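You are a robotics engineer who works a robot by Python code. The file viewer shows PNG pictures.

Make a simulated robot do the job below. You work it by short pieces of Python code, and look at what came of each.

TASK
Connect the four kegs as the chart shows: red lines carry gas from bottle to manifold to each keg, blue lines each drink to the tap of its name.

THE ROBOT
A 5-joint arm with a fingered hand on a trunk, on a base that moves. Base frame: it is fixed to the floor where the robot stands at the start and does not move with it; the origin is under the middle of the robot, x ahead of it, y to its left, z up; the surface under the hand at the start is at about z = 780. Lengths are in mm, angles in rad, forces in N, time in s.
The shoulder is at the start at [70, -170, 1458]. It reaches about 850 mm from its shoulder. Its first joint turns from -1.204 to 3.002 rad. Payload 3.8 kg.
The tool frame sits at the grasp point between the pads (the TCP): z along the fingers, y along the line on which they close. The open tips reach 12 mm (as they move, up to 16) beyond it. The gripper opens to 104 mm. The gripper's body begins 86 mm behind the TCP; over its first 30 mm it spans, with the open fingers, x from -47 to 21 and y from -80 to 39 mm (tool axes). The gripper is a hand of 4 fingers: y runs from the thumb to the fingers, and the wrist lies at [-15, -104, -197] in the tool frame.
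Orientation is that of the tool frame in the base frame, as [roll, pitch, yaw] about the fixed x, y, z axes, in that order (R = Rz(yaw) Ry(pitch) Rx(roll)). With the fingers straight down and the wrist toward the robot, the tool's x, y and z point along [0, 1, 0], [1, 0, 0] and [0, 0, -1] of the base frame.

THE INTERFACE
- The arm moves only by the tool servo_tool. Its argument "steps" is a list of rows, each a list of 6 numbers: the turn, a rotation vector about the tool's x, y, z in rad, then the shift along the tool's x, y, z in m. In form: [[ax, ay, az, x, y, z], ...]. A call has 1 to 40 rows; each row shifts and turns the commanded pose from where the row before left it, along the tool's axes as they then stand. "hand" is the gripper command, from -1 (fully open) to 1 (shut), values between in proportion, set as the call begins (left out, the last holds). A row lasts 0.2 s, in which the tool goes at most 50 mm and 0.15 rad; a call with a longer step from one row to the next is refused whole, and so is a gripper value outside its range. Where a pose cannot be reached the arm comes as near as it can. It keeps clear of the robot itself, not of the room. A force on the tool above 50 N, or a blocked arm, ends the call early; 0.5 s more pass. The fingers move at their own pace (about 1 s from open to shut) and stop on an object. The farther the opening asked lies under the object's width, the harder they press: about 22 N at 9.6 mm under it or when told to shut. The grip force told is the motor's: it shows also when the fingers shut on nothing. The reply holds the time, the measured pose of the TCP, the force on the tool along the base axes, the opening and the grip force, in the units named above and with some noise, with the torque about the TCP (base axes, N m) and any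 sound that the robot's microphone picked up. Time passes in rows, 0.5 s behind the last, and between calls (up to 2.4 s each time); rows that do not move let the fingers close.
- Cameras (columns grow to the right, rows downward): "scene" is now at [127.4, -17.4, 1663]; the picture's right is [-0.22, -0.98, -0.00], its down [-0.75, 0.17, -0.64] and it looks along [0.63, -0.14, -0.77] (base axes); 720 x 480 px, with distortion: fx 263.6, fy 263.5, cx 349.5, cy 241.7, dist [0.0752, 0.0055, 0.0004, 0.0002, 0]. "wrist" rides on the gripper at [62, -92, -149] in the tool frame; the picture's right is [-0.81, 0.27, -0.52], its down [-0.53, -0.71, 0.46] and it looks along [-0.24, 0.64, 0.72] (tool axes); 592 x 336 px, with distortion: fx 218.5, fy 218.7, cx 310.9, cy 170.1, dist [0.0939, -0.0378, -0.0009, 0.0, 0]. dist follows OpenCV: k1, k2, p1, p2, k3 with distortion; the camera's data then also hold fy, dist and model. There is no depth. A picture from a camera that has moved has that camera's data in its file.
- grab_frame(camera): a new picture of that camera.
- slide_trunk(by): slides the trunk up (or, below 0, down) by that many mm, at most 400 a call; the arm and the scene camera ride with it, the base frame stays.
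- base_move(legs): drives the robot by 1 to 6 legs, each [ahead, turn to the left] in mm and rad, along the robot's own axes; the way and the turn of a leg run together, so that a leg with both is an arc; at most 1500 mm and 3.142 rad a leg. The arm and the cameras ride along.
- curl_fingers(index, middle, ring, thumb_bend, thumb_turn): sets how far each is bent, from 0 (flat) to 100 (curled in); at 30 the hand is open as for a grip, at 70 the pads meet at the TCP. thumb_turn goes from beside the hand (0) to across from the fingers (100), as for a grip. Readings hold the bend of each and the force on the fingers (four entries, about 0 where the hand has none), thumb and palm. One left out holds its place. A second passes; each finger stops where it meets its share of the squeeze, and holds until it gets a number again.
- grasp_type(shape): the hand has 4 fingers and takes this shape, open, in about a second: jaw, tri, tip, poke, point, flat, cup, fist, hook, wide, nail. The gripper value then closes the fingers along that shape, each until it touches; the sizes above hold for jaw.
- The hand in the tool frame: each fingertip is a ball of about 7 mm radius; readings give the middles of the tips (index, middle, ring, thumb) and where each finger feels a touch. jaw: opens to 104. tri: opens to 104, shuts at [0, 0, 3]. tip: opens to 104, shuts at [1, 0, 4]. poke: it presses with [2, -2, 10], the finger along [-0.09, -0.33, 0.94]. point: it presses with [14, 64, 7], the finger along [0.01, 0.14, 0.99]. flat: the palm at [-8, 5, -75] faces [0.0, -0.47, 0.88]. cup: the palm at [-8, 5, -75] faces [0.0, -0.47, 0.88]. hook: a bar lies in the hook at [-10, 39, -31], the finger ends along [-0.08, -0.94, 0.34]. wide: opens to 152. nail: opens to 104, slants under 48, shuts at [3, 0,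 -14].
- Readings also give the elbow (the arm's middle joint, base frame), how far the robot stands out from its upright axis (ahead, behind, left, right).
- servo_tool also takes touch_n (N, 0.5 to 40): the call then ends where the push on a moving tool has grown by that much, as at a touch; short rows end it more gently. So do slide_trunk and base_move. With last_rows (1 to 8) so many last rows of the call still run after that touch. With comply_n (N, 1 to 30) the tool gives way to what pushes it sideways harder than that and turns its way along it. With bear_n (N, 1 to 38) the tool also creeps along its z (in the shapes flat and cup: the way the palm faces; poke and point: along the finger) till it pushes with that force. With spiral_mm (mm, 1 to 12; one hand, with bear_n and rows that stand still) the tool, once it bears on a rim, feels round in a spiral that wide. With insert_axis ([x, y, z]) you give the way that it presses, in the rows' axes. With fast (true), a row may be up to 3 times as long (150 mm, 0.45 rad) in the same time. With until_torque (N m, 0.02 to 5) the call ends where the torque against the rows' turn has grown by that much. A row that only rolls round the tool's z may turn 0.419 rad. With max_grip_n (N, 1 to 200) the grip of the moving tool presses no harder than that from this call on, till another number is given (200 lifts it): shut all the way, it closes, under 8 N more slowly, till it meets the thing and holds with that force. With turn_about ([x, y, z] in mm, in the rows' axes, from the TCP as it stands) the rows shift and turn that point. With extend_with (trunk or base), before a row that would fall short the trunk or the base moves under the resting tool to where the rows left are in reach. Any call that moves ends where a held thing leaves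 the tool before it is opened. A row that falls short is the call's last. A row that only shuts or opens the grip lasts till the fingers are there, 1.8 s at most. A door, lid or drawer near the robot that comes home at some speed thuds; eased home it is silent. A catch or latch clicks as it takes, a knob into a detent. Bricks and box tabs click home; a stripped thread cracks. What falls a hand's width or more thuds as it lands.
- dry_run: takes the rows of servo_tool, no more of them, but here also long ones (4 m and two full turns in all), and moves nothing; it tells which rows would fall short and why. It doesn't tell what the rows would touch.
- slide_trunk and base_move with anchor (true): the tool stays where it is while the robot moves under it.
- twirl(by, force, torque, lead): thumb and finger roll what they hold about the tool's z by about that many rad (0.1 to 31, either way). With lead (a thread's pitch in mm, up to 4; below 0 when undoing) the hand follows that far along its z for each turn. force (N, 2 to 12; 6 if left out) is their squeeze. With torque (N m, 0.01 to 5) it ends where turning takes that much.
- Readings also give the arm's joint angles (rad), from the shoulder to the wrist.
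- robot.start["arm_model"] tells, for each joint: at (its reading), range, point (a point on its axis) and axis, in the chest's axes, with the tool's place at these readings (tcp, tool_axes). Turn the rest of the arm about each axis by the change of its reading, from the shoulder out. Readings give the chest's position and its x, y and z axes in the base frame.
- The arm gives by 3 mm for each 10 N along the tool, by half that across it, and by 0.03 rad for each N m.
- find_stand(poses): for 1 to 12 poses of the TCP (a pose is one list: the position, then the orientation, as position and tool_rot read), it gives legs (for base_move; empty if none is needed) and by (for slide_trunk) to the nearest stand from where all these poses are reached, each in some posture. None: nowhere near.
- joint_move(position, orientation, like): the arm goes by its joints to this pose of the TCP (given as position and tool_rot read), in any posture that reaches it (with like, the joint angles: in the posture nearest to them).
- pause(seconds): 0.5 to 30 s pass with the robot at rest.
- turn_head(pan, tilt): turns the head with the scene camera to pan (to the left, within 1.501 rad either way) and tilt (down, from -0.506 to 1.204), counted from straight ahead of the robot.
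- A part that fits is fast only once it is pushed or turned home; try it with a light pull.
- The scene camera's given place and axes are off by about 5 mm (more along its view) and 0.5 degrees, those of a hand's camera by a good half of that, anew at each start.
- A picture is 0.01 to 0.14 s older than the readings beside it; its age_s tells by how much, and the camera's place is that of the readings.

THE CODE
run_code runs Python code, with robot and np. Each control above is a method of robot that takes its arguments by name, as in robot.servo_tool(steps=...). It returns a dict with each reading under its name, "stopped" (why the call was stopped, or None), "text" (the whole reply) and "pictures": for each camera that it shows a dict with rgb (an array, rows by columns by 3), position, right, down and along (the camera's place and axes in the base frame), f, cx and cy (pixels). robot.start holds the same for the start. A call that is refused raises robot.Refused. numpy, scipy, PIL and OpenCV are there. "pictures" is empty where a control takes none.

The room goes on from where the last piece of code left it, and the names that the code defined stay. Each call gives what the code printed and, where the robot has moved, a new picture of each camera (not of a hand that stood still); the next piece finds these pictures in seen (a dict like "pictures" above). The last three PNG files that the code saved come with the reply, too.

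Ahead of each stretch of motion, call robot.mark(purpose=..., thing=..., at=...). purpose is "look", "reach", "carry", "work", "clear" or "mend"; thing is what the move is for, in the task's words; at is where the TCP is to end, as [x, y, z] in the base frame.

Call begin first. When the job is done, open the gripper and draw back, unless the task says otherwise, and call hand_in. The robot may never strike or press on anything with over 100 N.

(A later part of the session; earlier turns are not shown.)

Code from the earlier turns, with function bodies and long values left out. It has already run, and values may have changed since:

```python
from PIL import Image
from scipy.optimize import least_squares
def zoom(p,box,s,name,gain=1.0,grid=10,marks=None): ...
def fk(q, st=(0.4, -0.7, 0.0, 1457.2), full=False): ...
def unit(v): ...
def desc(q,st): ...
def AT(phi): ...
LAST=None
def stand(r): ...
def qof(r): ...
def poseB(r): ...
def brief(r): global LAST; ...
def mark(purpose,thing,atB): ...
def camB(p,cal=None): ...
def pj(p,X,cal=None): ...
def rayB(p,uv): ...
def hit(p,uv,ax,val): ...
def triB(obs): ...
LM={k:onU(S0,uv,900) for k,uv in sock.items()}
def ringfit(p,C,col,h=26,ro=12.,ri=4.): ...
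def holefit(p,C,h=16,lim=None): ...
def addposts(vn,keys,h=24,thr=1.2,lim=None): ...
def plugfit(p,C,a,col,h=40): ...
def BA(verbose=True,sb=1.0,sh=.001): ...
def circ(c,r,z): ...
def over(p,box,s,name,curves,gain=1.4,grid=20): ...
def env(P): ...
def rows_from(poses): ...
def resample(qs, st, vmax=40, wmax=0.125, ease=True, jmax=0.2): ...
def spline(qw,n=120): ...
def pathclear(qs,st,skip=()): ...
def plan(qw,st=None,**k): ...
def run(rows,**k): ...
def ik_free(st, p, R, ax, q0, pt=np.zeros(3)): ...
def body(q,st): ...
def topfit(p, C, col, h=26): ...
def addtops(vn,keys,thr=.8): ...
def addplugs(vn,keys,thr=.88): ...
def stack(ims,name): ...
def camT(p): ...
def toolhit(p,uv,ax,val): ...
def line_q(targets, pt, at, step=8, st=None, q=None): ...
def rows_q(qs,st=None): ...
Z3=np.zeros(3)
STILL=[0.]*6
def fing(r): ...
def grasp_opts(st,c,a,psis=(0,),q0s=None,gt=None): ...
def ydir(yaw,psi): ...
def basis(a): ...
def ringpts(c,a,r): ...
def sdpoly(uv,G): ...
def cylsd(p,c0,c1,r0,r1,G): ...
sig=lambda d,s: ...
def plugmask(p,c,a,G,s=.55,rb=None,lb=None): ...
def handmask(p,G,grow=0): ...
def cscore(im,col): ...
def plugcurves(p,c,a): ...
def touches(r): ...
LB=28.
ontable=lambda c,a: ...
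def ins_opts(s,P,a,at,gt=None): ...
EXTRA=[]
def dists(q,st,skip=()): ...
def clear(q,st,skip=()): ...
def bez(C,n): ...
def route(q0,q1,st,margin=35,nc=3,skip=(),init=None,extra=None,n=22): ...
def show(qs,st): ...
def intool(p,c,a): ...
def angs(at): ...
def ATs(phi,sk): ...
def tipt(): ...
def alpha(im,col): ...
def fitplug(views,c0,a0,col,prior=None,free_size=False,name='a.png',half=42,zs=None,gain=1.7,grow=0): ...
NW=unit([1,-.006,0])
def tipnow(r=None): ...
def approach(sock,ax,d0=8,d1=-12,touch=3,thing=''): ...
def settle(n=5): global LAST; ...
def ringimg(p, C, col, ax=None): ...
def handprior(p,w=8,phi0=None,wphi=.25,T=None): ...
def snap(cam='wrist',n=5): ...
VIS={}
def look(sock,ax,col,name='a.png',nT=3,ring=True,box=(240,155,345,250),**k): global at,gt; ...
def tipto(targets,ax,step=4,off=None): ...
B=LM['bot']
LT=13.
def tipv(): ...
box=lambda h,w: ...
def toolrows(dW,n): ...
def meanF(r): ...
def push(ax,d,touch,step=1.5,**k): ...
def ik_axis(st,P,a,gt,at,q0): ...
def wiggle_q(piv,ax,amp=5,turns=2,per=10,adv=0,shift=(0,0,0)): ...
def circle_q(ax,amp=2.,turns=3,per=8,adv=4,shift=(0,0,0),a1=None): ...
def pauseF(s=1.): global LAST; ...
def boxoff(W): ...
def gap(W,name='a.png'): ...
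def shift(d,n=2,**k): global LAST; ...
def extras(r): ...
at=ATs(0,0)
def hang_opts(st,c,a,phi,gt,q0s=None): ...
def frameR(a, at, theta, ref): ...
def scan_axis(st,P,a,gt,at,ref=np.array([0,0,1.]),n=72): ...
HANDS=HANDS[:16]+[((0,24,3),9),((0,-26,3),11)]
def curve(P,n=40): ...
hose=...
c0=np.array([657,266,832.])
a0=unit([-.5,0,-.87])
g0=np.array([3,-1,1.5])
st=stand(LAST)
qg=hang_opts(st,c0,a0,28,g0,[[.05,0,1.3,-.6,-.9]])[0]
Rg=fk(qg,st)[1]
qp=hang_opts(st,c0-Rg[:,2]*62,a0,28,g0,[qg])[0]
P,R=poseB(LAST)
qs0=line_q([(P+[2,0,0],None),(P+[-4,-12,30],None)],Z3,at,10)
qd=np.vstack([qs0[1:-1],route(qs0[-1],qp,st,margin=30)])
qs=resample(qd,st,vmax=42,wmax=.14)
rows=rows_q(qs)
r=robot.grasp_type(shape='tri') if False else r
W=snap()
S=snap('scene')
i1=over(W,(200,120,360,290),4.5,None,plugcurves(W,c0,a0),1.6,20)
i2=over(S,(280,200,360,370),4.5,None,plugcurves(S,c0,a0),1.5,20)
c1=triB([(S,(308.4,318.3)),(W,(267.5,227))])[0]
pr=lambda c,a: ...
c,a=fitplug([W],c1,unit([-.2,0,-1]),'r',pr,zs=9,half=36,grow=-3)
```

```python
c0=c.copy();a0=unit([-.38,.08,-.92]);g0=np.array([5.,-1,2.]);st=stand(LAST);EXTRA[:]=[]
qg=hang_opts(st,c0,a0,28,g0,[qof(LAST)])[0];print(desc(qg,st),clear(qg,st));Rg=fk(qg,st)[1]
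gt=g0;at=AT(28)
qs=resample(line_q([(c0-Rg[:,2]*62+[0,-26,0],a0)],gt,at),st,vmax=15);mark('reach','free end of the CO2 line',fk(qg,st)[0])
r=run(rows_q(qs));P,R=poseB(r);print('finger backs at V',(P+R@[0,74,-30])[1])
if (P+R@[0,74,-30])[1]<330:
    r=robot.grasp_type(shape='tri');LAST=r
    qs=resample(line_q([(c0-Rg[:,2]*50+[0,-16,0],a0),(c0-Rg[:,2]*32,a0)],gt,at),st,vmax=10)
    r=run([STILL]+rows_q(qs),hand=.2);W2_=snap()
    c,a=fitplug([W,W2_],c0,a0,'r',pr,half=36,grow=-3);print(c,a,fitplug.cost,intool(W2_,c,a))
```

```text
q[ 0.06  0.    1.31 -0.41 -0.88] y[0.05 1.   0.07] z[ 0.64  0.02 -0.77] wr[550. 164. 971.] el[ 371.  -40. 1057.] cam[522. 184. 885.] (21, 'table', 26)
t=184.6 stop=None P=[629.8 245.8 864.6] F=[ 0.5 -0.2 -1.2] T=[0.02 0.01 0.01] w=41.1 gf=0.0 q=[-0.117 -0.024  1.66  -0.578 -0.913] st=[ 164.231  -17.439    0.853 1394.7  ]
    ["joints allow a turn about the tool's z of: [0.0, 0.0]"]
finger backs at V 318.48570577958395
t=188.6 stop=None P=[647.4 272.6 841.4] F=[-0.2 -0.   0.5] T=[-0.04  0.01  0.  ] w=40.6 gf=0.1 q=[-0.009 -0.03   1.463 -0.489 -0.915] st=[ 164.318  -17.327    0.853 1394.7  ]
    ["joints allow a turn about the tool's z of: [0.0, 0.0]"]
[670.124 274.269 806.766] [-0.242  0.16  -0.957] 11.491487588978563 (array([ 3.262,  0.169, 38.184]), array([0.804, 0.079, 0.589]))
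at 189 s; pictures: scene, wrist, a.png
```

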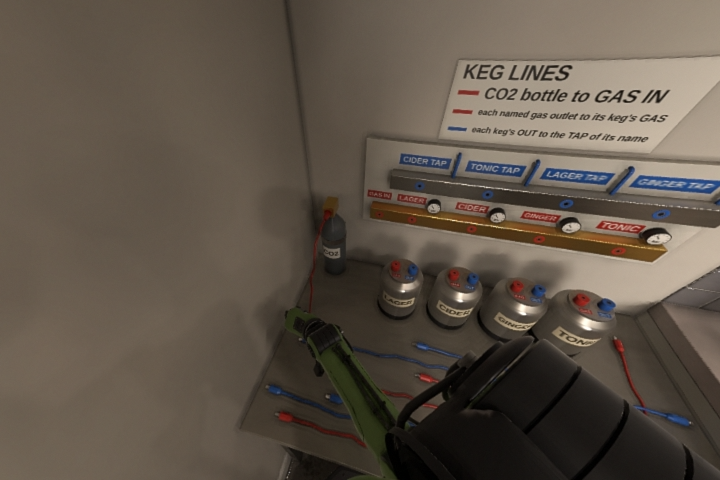

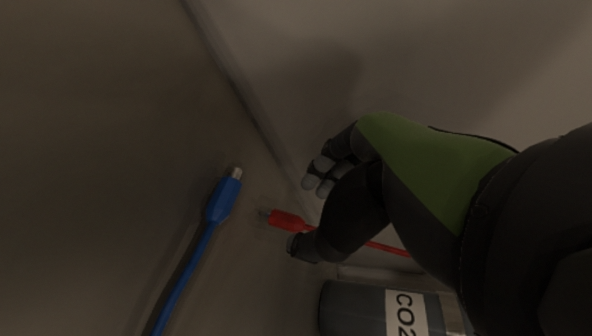

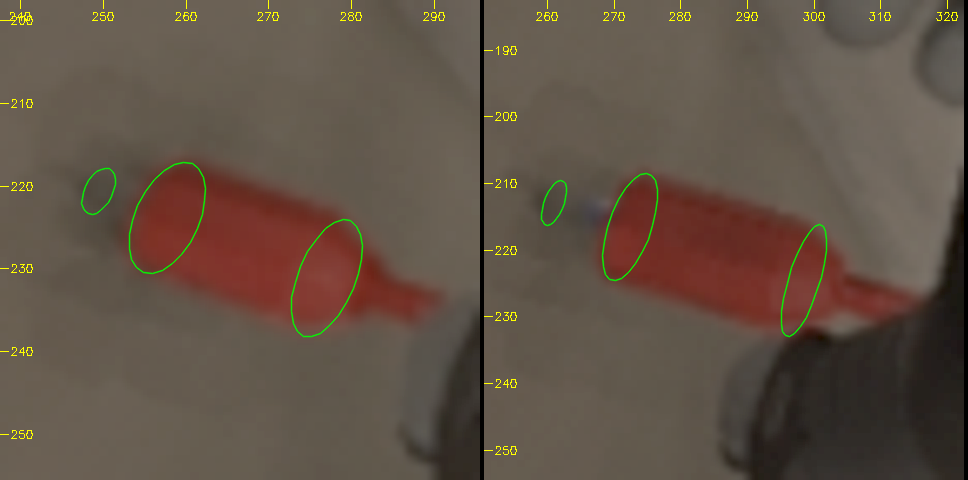

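```python
c0=np.array([669,274,807.5]);a0=unit([-.3,.12,-.945]);gt=np.array([5.,-1,1.5]);at=AT(28)
off=poseB(LAST)[0]-W2_['pose'][0];print(off)
qs=resample(line_q([(c0+off*.5,a0)],gt,at),st,vmax=9);print(pathclear(qs,st))
r=run(rows_q(qs));W=snap();c,a=fitplug([W],c0,a0,'r',lambda c,a:np.r_[(c-c0)*.6,(a-a0)*10],half=36,grow=-3,name=None);print(c,a,intool(W,c,a))
r=run([STILL]*9,hand=1);fing(r)
look(LM['gasin'],NW,'r',nT=2);print(VIS['T'])
```

```text
[-0.942  0.176  3.166]
(15, 'table', 26, 6)
t=190.2 stop=None P=[671.2 274.4 812.1] F=[ 0.3  0.  -0.9] T=[ 0.    0.04 -0.02] w=40.6 gf=0.1 q=[ 0.044  0.002  1.251 -0.243 -0.93 ] st=[ 164.392  -17.116    0.853 1394.7  ]
    ["joints allow a turn about the tool's z of: [0.0, 0.0]"]
[669.001 273.36  807.91 ] [-0.206  0.2   -0.958] (array([ 4.929, -1.007,  1.165]), array([0.832, 0.086, 0.548]))
t=193.1 stop=None P=[671.2 274.7 812.5] F=[0.2 0.8 0.9] T=[0.03 0.03 0.02] w=7.1 gf=15.6 q=[ 0.044  0.002  1.25  -0.243 -0.929] st=[ 164.206  -17.241    0.853 1394.7  ]
    ['mean force: [0.12, 0.31, 0.59]', 'touch: [[9.0, 6.5, 5.1], [-6.7, 6.3, 1.6], -, [-0.5, -6.5, 3.1]]', "joints allow a turn about the tool's z of: [0.0, 0.0]"]
   tips [[9.6, 10.2, 4.3], [-8.9, 9.5, 4.0], [-24.4, -4.6, -64.7], [-1.1, -11.5, 2.8]] forces [9.6, 5.7, 0.0, 0.0, 14.6, 0.0] bend [65.0, 68.0, 100.0, 66.0, 100.0]
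   in hand [ 5.1 -1.8  0.4] phi 52.8 skew 7.1 tip-sock [-249.1  176.6 -300.2] [ 0.13   0.234 -0.963] cost 11.4 pose-vis [-0.5  0.7 -0.2]
[array([7.75, 7.  , 4.75]), array([-6.9 ,  5.1 ,  1.75]), None, array([-0.45, -8.1 ,  3.6 ])]
at 194 s; pictures: scene, wrist, a.png
```

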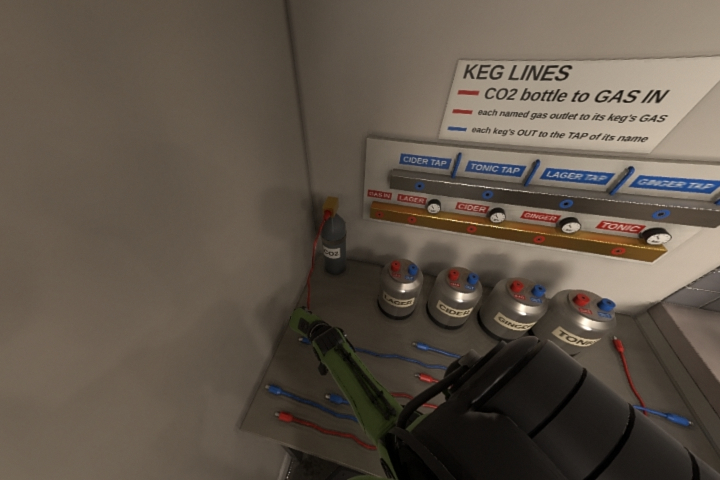

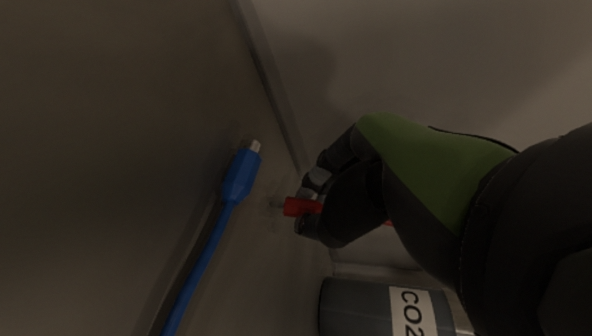

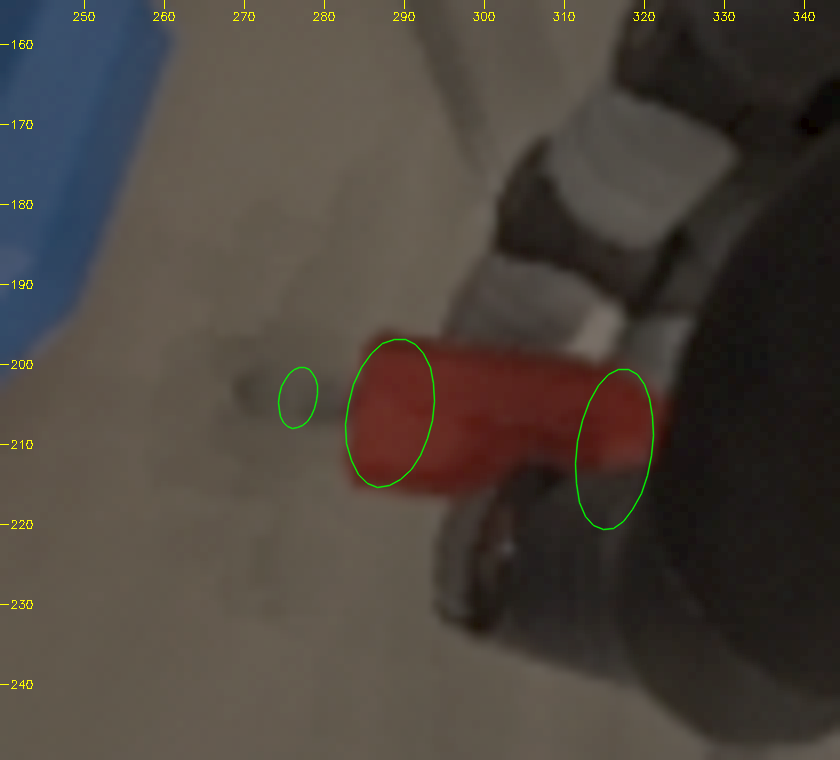

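```python
def handprior(p,w=5,phi0=None,wphi=.25,T=None,pin=None,skew0=None):
    P,R=p['pose'];T=T or touches(LAST)
    def pr(c,a):
        g=R.T@(c-P);t=R.T@a;out=[]
        for i in(0,1,3):
            if T and T[i] is not None:
                d=T[i]-g;s=d@t;rr=8.2-max(0,-12-s)*.67;out.append((np.linalg.norm(d-t*s)-rr)*w)
        if phi0 is not None: out.append((np.degrees(np.arctan2(t[2],t[0]))-phi0)*wphi)
        if pin is not None: out+=list((pj(p,c+a*(LB/2+LT-1))-pin)*2)
        return out+[0]
    return pr
W=VIS['W'];P,R=W['pose']
for phi in(20,28,36,44):
    c,a=fitplug([W],P+R@[5,-1,1],R@ATs(phi,-3),'r',handprior(W,T=VIS['T'],phi0=phi,wphi=3),half=32,name=None,grow=-3);print(phi,intool(W,c,a)[0],angs(intool(W,c,a)[1]),round(fitplug.cost,1),pj(W,c+a*27))
c,a=fitplug([W],P+R@[5,-1,1],R@ATs(30,-3),'r',handprior(W,T=VIS['T']),half=32,zs=9,grow=-3);gt,at=intool(W,c,a);print(gt,angs(at),fitplug.cost)
```

```text
20 [ 6.228 -2.111  0.827] phi 20.1 skew -9.7 10.7 [268.477 201.518]
28 [ 5.114 -1.453  1.344] phi 28.1 skew -5.7 7.4 [270.354 202.173]
36 [ 4.505 -0.875  2.226] phi 36.0 skew -4.0 4.5 [271.7   203.955]
44 [ 4.024 -0.153  3.447] phi 44.0 skew 0.1 6.4 [273.83  204.659]
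[ 4.558 -0.901  2.148] phi 35.2 skew -4.1 4.438311507056622
at 194 s; pictures: a.png
```

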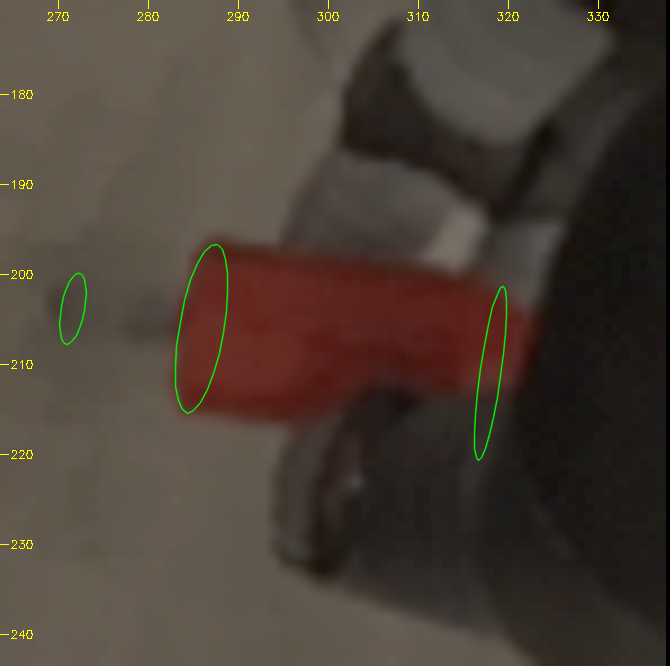

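```python
def rod_solve(A,dA,E,dE,L,X0,kg=1/230.**3*2.2,n=14,obst=None):
    # A,dA: start point and direction; E,dE: end point and direction of travel (None: free end with a plug). X0: n+1 points
    l=L/n
    def f(x):
        X=np.vstack([A,x.reshape(-1,3)]);e=np.diff(X,axis=0);ln=np.linalg.norm(e,axis=1);t=e/ln[:,None]
        T=np.vstack([dA,t]+([dE] if E is not None else []));w=np.ones(len(T)-1);w[0]=2
        if E is not None: w[-1]=2
        res=[(np.diff(T,axis=0)*np.sqrt(w/l/2)[:,None]).ravel(),(ln-l)*.4,np.sqrt(kg*l*(X[1:,2]-500))]
        if E is not None: res.append((X[-1]-E)*.4)
        else: res.append([np.sqrt(kg*PLUGW*(X[-1,2]+15*t[-1,2]-500))])
        res.append(np.maximum(0,783-X[1:,2])*.1)
        if obst: res.append(np.maximum(0,3-obst(X[1:]))*.1)
        return np.concatenate(res)
    o=least_squares(f,X0[1:].ravel(),method='lm',max_nfev=4000);X=np.vstack([A,o.x.reshape(-1,3)]);t=np.diff(X,axis=0);t/=np.linalg.norm(t,axis=1)[:,None]
    return X,(np.linalg.norm(dE-t[-1])*2/l if E is not None else 0),np.cross(t[-1],dE) if E is not None else None
PLUGW=200.;LR=342.
AB=B-NW*33
X0=curve([AB,(804,259,1076),(773,260,1060),(735,262,985),(700,264,915),(675,271,825)],15)
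for kg in(2,4,8,16):
    X,_,_=rod_solve(AB,-NW,None,None,LR,X0,kg/230.**3);print(kg,X[[3,7,11,14]].round().tolist())
st=stand(LAST);G=LM['gasin']
for z in(1395,1350):
  s=(*st[:3],z)
  for d in(30,-14):
    for q in scan_axis(s,G-NW*d,NW,tipt(),at): print(z,d,desc(q,s),clear(q,s))
```

```text
2 [[782.0, 258.0, 1064.0], [725.0, 258.0, 985.0], [693.0, 259.0, 893.0], [674.0, 259.0, 822.0]]
4 [[787.0, 258.0, 1055.0], [750.0, 258.0, 965.0], [735.0, 258.0, 868.0], [729.0, 258.0, 795.0]]
8 [[793.0, 258.0, 1048.0], [768.0, 258.0, 954.0], [761.0, 258.0, 856.0], [758.0, 258.0, 783.0]]
16 [[794.0, 258.0, 1047.0], [768.0, 258.0, 953.0], [755.0, 258.0, 856.0], [748.0, 258.0, 783.0]]
1395 30 q[-0.95  2.15  1.79 -0.26 -1.15] y[-0.07 -0.3  -0.95] z[ 0.58  0.76 -0.29] wr[ 740.   -7. 1236.] el[ 663. -137. 1478.] cam[ 829.  -18. 1220.] (48, 'gasbar', 26)
1395 30 q[ 0.09  0.58  0.96  1.02 -1.84] y[-0.07  0.94 -0.33] z[0.58 0.3  0.76] wr[739. -53. 976.] el[ 513. -157. 1114.] cam[829. -37. 965.] (-28, 'kegL', 23)
1395 -14 q[ 0.57  0.53  1.46 -1.86  2.58] y[-0.08 -0.87 -0.49] z[ 0.58  0.36 -0.73] wr[ 784.  126. 1270.] el[ 588.  -51. 1165.] cam[ 874.  107. 1265.] (4, 'gasbar', 26)
1395 -14 q[-1.02  2.23  1.6  -0.11 -1.09] y[-0.07 -0.36 -0.93] z[ 0.58  0.74 -0.33] wr[ 784.    2. 1242.] el[ 667. -107. 1478.] cam[ 873.  -10. 1226.] (4, 'gasbar', 26)
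1350 30 q[-0.75  1.91  1.84 -0.2  -1.29] y[-0.07 -0.1  -0.99] z[ 0.58  0.8  -0.13] wr[ 740.  -36. 1210.] el[ 644. -212. 1414.] cam[ 829.  -43. 1192.] (48, 'gasbar', 26)
1350 30 q[-0.16  0.86  1.45  0.49 -1.79] y[-0.07  0.76 -0.65] z[0.58 0.56 0.59] wr[ 739.  -81. 1041.] el[ 527. -251. 1127.] cam[ 829.  -71. 1025.] (23, 'kegL', 12)
1350 -14 q[ 0.64  0.55  1.5  -1.97  2.54] y[-0.08 -0.87 -0.49] z[ 0.58  0.36 -0.73] wr[ 784.  127. 1270.] el[ 601.  -45. 1136.] cam[ 874.  107. 1265.] (4, 'gasbar', 26)
1350 -14 q[-0.85  2.09  1.66 -0.07 -1.17] y[-0.07 -0.21 -0.97] z[ 0.58  0.79 -0.21] wr[ 784.  -21. 1225.] el[ 656. -161. 1438.] cam[ 873.  -31. 1208.] (4, 'gasbar', 26)
1350 -14 q[ 0.21  0.62  0.88  1.03 -1.74] y[-0.07  0.96 -0.26] z[0.58 0.25 0.78] wr[783. -45. 966.] el[ 543. -141. 1086.] cam[873. -29. 956.] (-45, 'kegL', 10)
at 194 s; pictures: none, as the robot has not moved
```

```python
KG=1.7/230.**3
HANDS=HANDS[:16]+[((0,14,3),8),((0,-16,3),11),((22,-2,14),9)];HP=np.array([h[0] for h in HANDS],float);HR=np.array([h[1] for h in HANDS]+[44,44],float)
def rear(q,st): p,R=fk(q,st);return p+R@(gt-at*18),R@at
def envd(P): return np.min(list(env(P).values()),0)
def simrod(qs,st,A,dA,X,L,verbose=True):
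    out=[]
    for q in qs:
        E,dE=rear(q,st);X,k,ax=rod_solve(A,dA,E,dE,L,X,KG,len(X)-1,envd);P,r=body(q,st);d=(np.linalg.norm(P[:,None]-X[None,:-3],axis=-1).min(1)-r)
        out.append(X)
        if verbose: print(E.round(),dE.round(1),'chord',round(np.linalg.norm(E-A)),'R',round(1/max(k,1e-4)),'M tool',(fk(q,st)[1].T@ax*k/max(np.linalg.norm(ax),1e-6)*2600).round(),'arm-hose',round(d.min()),d.argmin(),'mid',X[len(X)//2].round())
    return out
qB=[q for q in scan_axis(st,G-NW*26,NW,tipt(),at) if q[1]>1.6][0];print(qB)
ex=lambda Q,P:np.maximum(0,np.linalg.norm(P-AB,axis=1)-np.maximum(270,335-np.arange(len(P))*15))*2
qd=route(qof(LAST),qB,st,margin=30,extra=ex,skip=('table',));qs=resample(qd,st,vmax=30,wmax=.12,jmax=.13);show(qs,st)
X0,_,_=rod_solve(AB,-NW,None,None,LR,X0,KG)
Xs=simrod(qs[::2].tolist()+[qs[-1]],st,AB,-NW,X0,LR)
print(robot.dry_run(steps=rows_q(qs))['text'])
```

```text
[-0.959  2.153  1.776 -0.25  -1.145]
25 rows (-2, 'table', 27, 0) [[672, 275, 813], [693, 247, 843], [718, 206, 879], [740, 164, 917], [760, 125, 957], [775, 96, 996], [787, 78, 1025], [796, 68, 1046], [807, 63, 1060], [819, 62, 1068], [833, 66, 1074], [849, 77, 1078], [861, 98, 1081]]
[673. 274. 826.] [-0.2  0.  -1. ] chord 318 R 1232 M tool [ 0. -2. -1.] arm-hose 30 15 mid [722. 264. 989.]
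[692. 245. 856.] [-0.   0.1 -1. ] chord 282 R 219 M tool [-0. 12.  2.] arm-hose 22 15 mid [ 701.  246. 1024.]
[715. 204. 892.] [ 0.1  0.1 -1. ] chord 245 R 144 M tool [-0. 18.  3.] arm-hose 18 15 mid [ 695.  224. 1054.]
[736. 163. 929.] [ 0.3  0.1 -1. ] chord 219 R 144 M tool [-1. 17.  4.] arm-hose 18 15 mid [ 697.  208. 1076.]
[754. 124. 969.] [ 0.4  0.  -0.9] chord 204 R 168 M tool [-4. 13.  8.] arm-hose 19 15 mid [ 701.  198. 1093.]
[ 767.   95. 1006.] [ 0.6 -0.  -0.8] chord 201 R 168 M tool [-8.  6. 12.] arm-hose 22 15 mid [ 704.  192. 1103.]
[ 777.   78. 1035.] [ 0.7 -0.1 -0.7] chord 202 R 147 M tool [-10.  -1.  14.] arm-hose 26 15 mid [ 707.  187. 1107.]
[ 786.   68. 1054.] [ 0.8 -0.1 -0.6] chord 203 R 137 M tool [-11.  -6.  15.] arm-hose 28 20 mid [ 709.  184. 1108.]
[ 796.   64. 1067.] [ 0.8 -0.1 -0.5] chord 202 R 140 M tool [-10.  -9.  13.] arm-hose 30 20 mid [ 711.  181. 1106.]
[ 807.   63. 1074.] [ 0.9 -0.1 -0.4] chord 200 R 156 M tool [ -8. -11.  10.] arm-hose 31 20 mid [ 713.  178. 1101.]
[ 821.   66. 1078.] [ 0.9 -0.1 -0.3] chord 194 R 191 M tool [ -6. -10.   7.] arm-hose 33 20 mid [ 716.  176. 1094.]
[ 836.   77. 1081.] [ 1.  -0.1 -0.1] chord 181 R 278 M tool [-4. -7.  4.] arm-hose 34 20 mid [ 718.  175. 1086.]
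[ 848.   97. 1083.] [ 1. -0. -0.] chord 160 R 493 M tool [-3. -3.  3.] arm-hose 33 15 mid [ 719.  179. 1079.]
[ 850.  103. 1083.] [ 1. -0. -0.] chord 155 R 538 M tool [-3. -2.  4.] arm-hose 32 15 mid [ 718.  180. 1077.]
every row is in reach
fingertips at the last pose, as now bent (base frame): [[875.0, -14.0, 1069.0], [862.0, -2.0, 1069.0], [806.0, -34.0, 1100.0], [871.0, -2.0, 1090.0]]
at 194 s; pictures: scene, wrist
```

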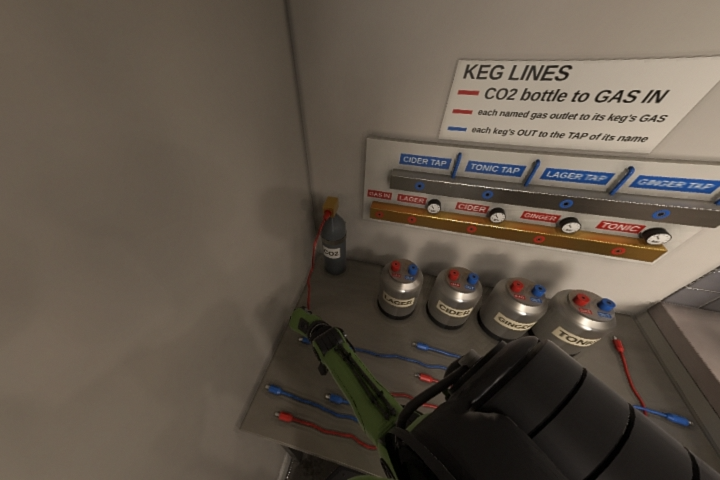

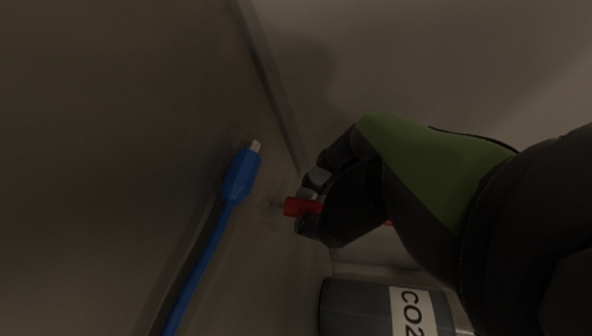

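```python
mark('carry','CO2 line to GAS IN',fk(qB,st)[0])
r=run(rows_q(qs));fing(r)
look(G,NW,'r',nT=3,box=(220,140,345,250));print(VIS['T'])
S=snap('scene');W=VIS['W'];P,R=W['pose'];c,a=P+R@gt,R@at;uv=pj(S,c)
over(S,(uv[0]-30,uv[1]-30,uv[0]+30,uv[1]+25),12,'b.png',plugcurves(S,c,a)+[ringpts(G,NW,12)],1.6,10);
u,s=ringimg(W,G,'r');print(u-pj(W,G),s)
```

```text
t=195.2 stop=stopped in row 3: the held thing left the tool; the commanded pose is now the measured one P=[685.1 256.  832.6] F=[0.3 0.9 0.2] T=[-0.01 -0.05  0.01] w=0.0 gf=0.0 q=[-0.016  0.045  1.326 -0.169 -0.942] st=[ 164.309  -14.102    0.853 1394.9  ]
    ["joints allow a turn about the tool's z of: [0.0, 0.0]", 'stopped in row 3: the held thing left the tool; the commanded pose is now the measured one']
   tips [[8.7, 5.0, 4.7], [-7.9, 4.1, 4.6], [-24.5, -6.8, -56.3], [-0.2, -6.0, 4.3]] forces [0.0, 0.0, 0.0, 0.1, 0.0, 0.0] bend [70.0, 71.0, 95.0, 70.0, 100.0]
   in hand [ 28.8 -11.1  -1.3] phi -22.5 skew -38.0 tip-sock [-272.6  129.3 -283.2] [-0.694 -0.558 -0.454] cost 4.6 pose-vis [-0.2 -0.2  0.2]
[None, None, None, None]
Traceback (most recent call last):
  File "code89", line 7, in <module>
    u,s=ringimg(W,G,'r');print(u-pj(W,G),s)
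        ~~~~~~~^^^^^^^^^
  File "code54", line 12, in ringimg
    o=least_squares(f,np.array(x0,float),bounds=(-4,4));f(o.x)
  File "code54", line 9, in f
    co=np.linalg.lstsq(A,b,rcond=None)[0];f.co=co;f.r2=1-((A@co-b)**2).sum()/(((d-np.average(d,weights=w**2))*w)**2).sum();return A@co-b
                                                                                  ~~~~~~~~~~^^^^^^^^^^^^^^^^
ZeroDivisionError: Weights sum to zero, can't be normalized
at 197 s; pictures: scene, wrist, a.png, b.png
```

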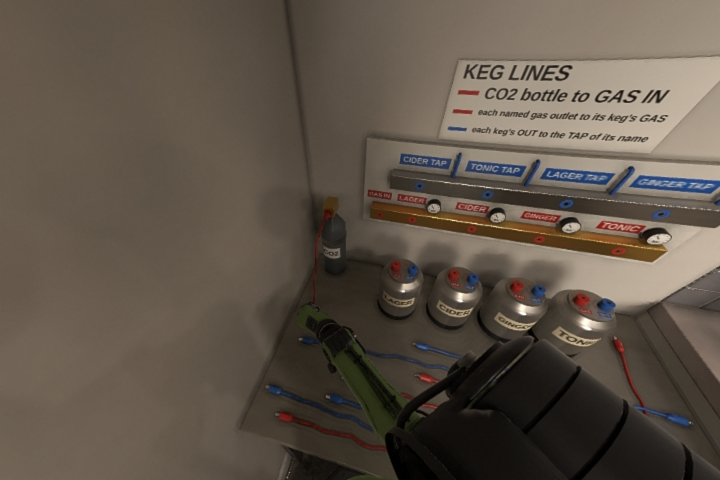

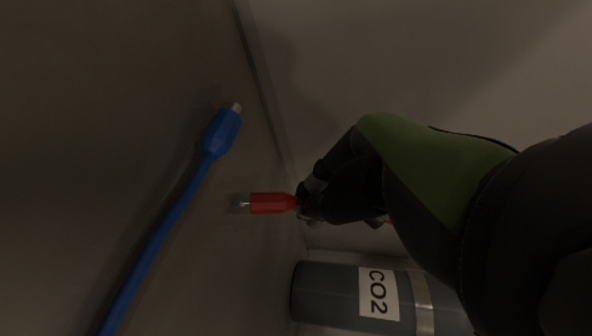

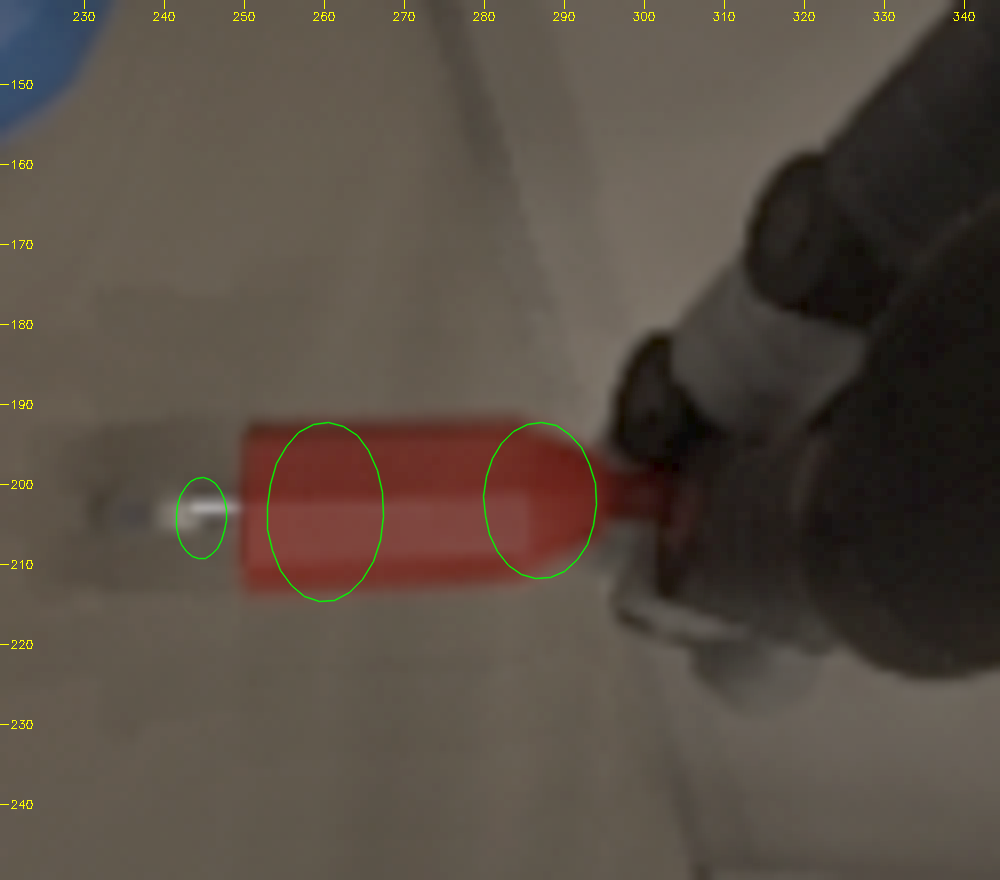

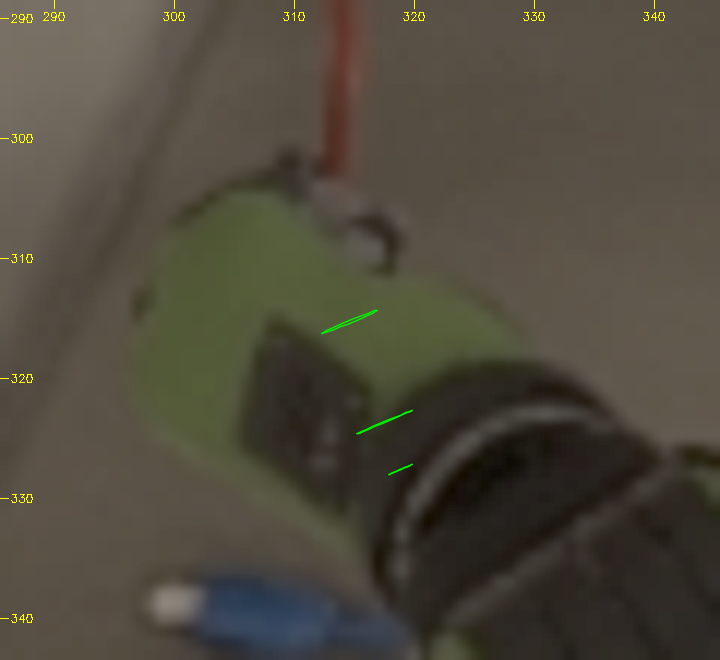

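```python
Wa=VIS['W']
mark('mend','free end of the CO2 line',[672,270,812])
r=robot.grasp_type(shape='tip');brief(r);pauseF(1.)
W=snap();S=snap('scene')
rest=lambda c,a:np.r_[(c[2]+27*a[2]-781)*1.,0]
c,a=fitplug([W],[675,268,808],unit([-.2,.1,-1]),'r',rest,half=45,grow=-3,zs=7);print(c,a,fitplug.cost,intool(W,c,a))
print(fitplug([W],c,a,'r',None,half=45,grow=-3,name=None),fitplug.cost)
```

```text
t=197.8 stop=None P=[686.2 253.8 834. ] F=[-0.7  0.6  0.4] T=[-0.03 -0.02  0.03] w=93.8 gf=0.0 q=[-0.014  0.044  1.326 -0.171 -0.944] st=[ 162.944  -18.41     0.853 1394.2  ]
[1045.246  557.67   811.487] [-0.111 -0.038 -0.993] 7.35452120800543 (array([-178.475,  294.669,  320.364]), array([ 0.823, -0.184,  0.538]))
(array([1045.247,  557.671,  811.487]), array([-0.111, -0.038, -0.993])) 12.994149574222885
at 200 s; pictures: scene, wrist, a.png
```

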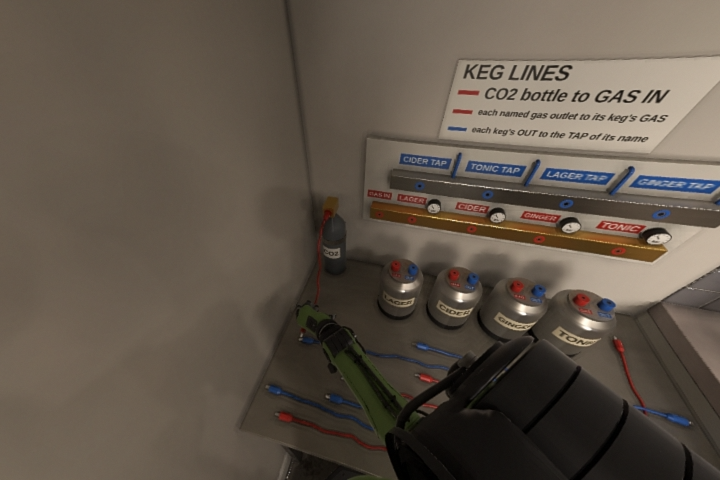

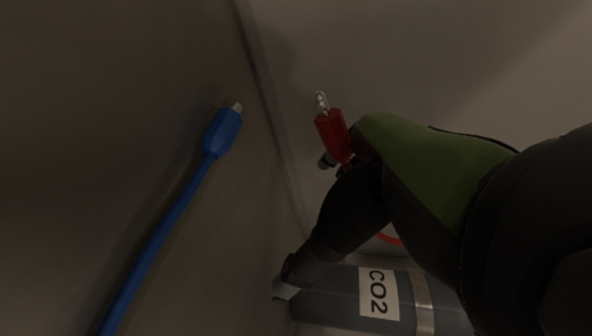

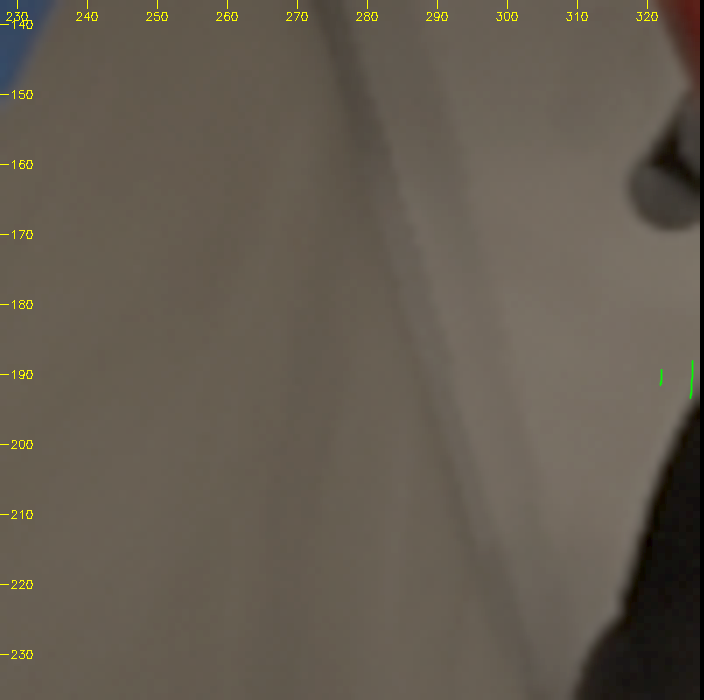

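```python
fing(LAST);print(touches(LAST),meanF(LAST))
zoom(W,(250,70,430,270),4.5,'a.png',2.2,20);zoom(S,(270,200,370,380),5,'b.png',1.6,20)
P,R=W['pose'];c,a=fitplug([W],camB(W)[0]+rayB(W,(333,133))[1]*150,unit(R@[.5,.8,-.3]),'r',None,half=45,grow=-30,name=None);print(c,a,intool(W,c,a))
```

```text
tips [[0.3, 58.4, 2.2], [-9.4, -3.5, -46.9], [-25.0, -6.9, -55.4], [0.1, -59.8, 1.9]] forces [0.1, 0.0, 0.0, 0.0, 0.0, 0.0] bend [31.0, 93.0, 95.0, 30.0, 97.0]
[] [ 0.186 -0.037 -0.09 ]
[612.935 262.215 859.495] [-0.893  0.298 -0.337] (array([ 28.644,  12.229, -71.837]), array([ 0.86 ,  0.25 , -0.445]))
at 200 s; pictures: a.png, b.png
```

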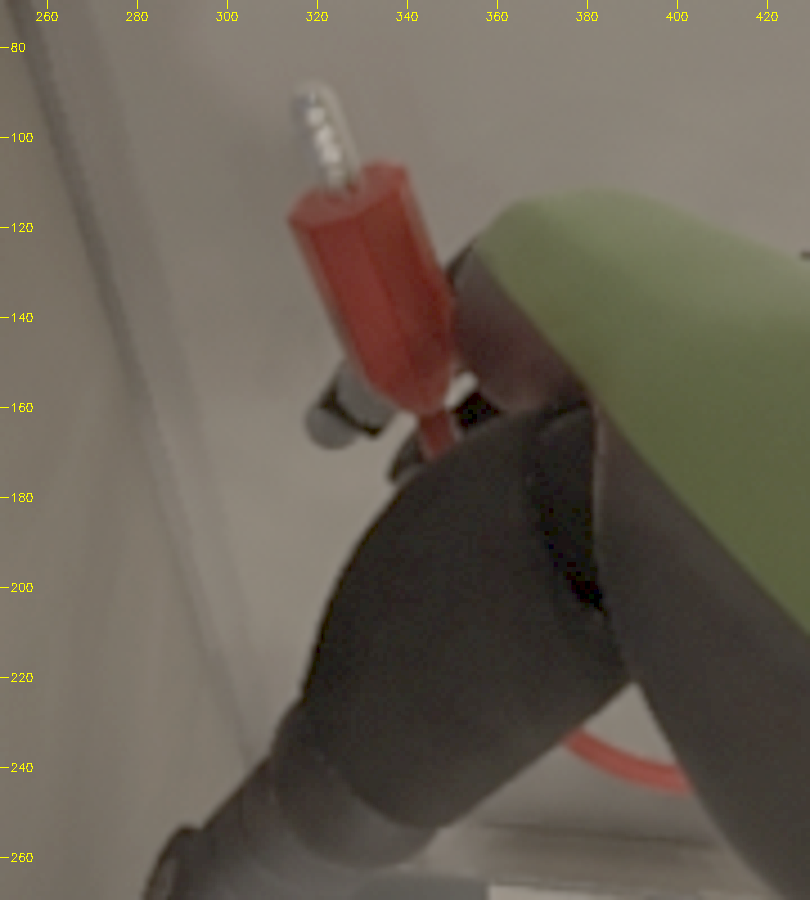

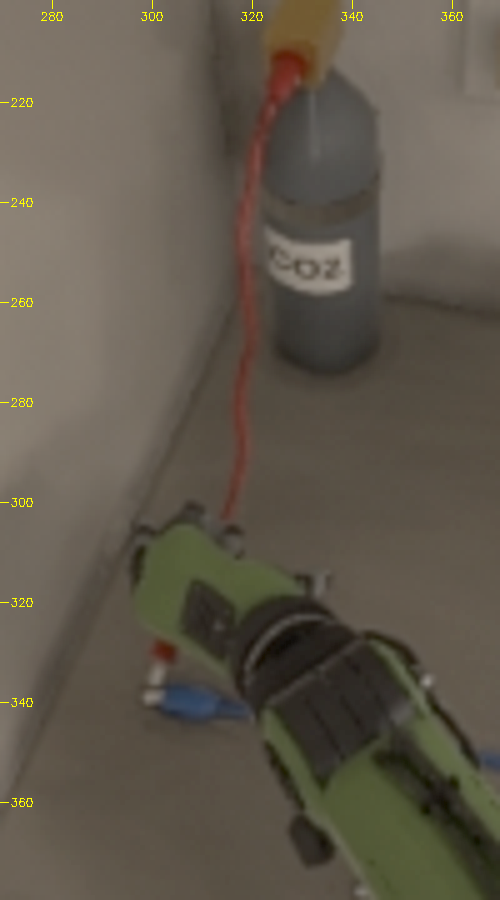

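```python
r=robot.curl_fingers(middle=35);brief(r);fing(r)
st=stand(LAST);gt=np.array([1.5,-1,3.]);at=AT(30)
c0=np.array([672,270,808.]);a0=unit([-.28,.1,-.95]);qg=hang_opts(st,c0,a0,30,gt,[qof(LAST)])[0];Rg=fk(qg,st)[1]
qs=resample(line_q([(c0-Rg[:,2]*50+[0,-12,0],a0)],gt,at),st,vmax=15);print(pathclear(qs,st))
r=run(rows_q(qs));pauseF(1.)
W=snap();S=snap('scene');zoom(W,(220,120,400,290),5,'a.png',1.8,20)
```

```text
t=203.7 stop=None P=[686.5 253.8 834.2] F=[ 0.6 -0.3  0. ] T=[0.02 0.01 0.  ] w=103.5 gf=0.0 q=[-0.014  0.044  1.326 -0.171 -0.944] st=[ 163.043  -18.397    0.853 1394.3  ]
    ['mean force: [-0.05, -0.21, -0.2]']
   tips [[0.3, 58.4, 2.2], [-10.7, 4.0, -24.3], [-24.9, -6.8, -53.7], [0.1, -59.8, 1.9]] forces [0.0, 0.1, 0.0, 0.0, 0.0, 0.0] bend [30.0, 80.0, 94.0, 30.0, 97.0]
(18, 'table', 27, 0)
t=205.3 stop=None P=[635.5 256.1 847.8] F=[-0.6 -1.1  0.6] T=[0.03 0.   0.01] w=103.8 gf=0.0 q=[-0.096 -0.031  1.536 -0.408 -0.963] st=[ 162.944  -18.41     0.853 1394.3  ]
    ["joints allow a turn about the tool's z of: [0.0, 0.0]"]
at 206 s; pictures: scene, wrist, a.png
```

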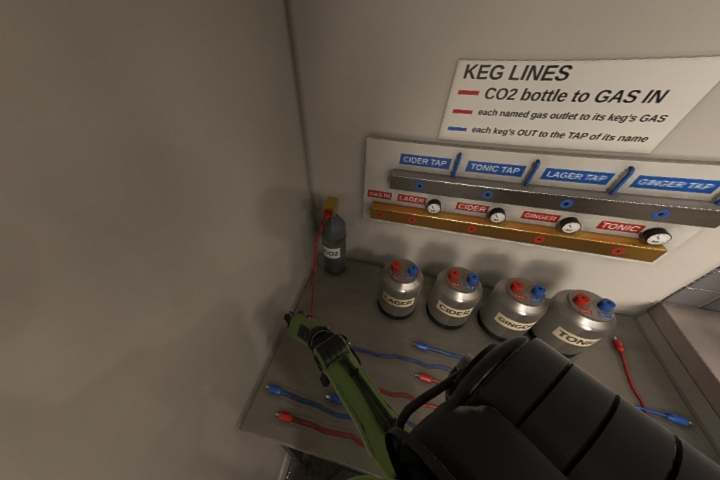

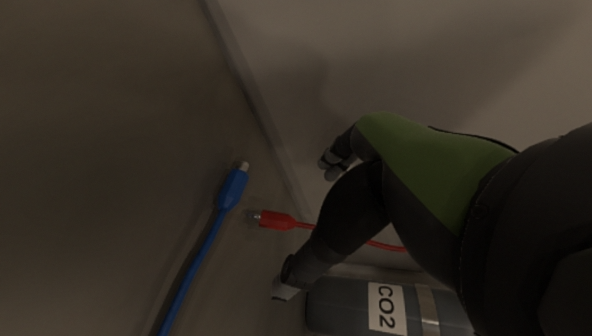

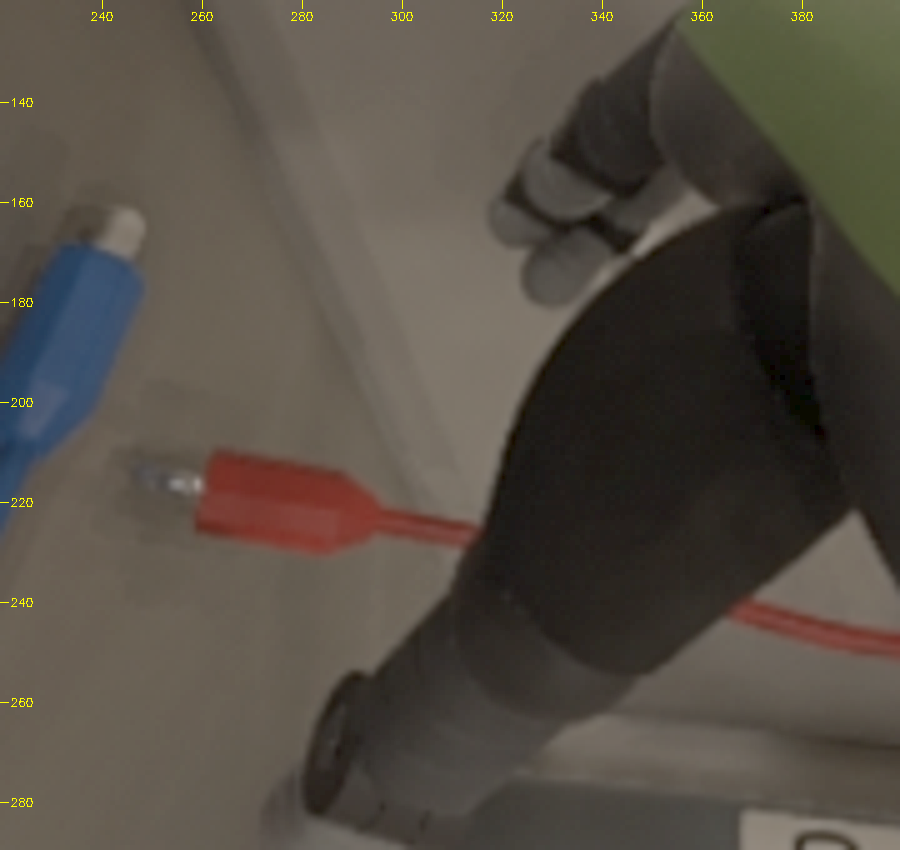

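```python
import inspect
W=snap();S=snap('scene')
Image.fromarray(W['rgb']).resize((1184,672),Image.LANCZOS).save('w.png')
Image.fromarray(S['rgb']).resize((1440,960),Image.LANCZOS).save('s.png')
c0=hit(W,(274,220),2,807);print(c0, hit(W,(247,215),2,783))
c,a=fitplug([W,S],c0,[-.25,.12,-.96],'r',rest,half=36,grow=-3)
print(c,a,fitplug.cost,c+27*a)
print(poseB(LAST));print(intool(W,c,a))
```

```text
[657.064 257.107 807.   ] [646.961 255.767 783.   ]
[661.23  259.158 807.042] [-0.162  0.057 -0.985] 13.999242094647892 [656.849 260.693 780.444]
(array([635.647, 256.375, 848.   ]), array([[-0.722,  0.007,  0.692],
       [ 0.077,  0.995,  0.07 ],
       [-0.687,  0.103, -0.719]]))
(array([ 9.637, -0.9  , 45.733]), array([ 0.798, -0.046,  0.601]))
at 206 s; pictures: w.png, s.png, a.png
```

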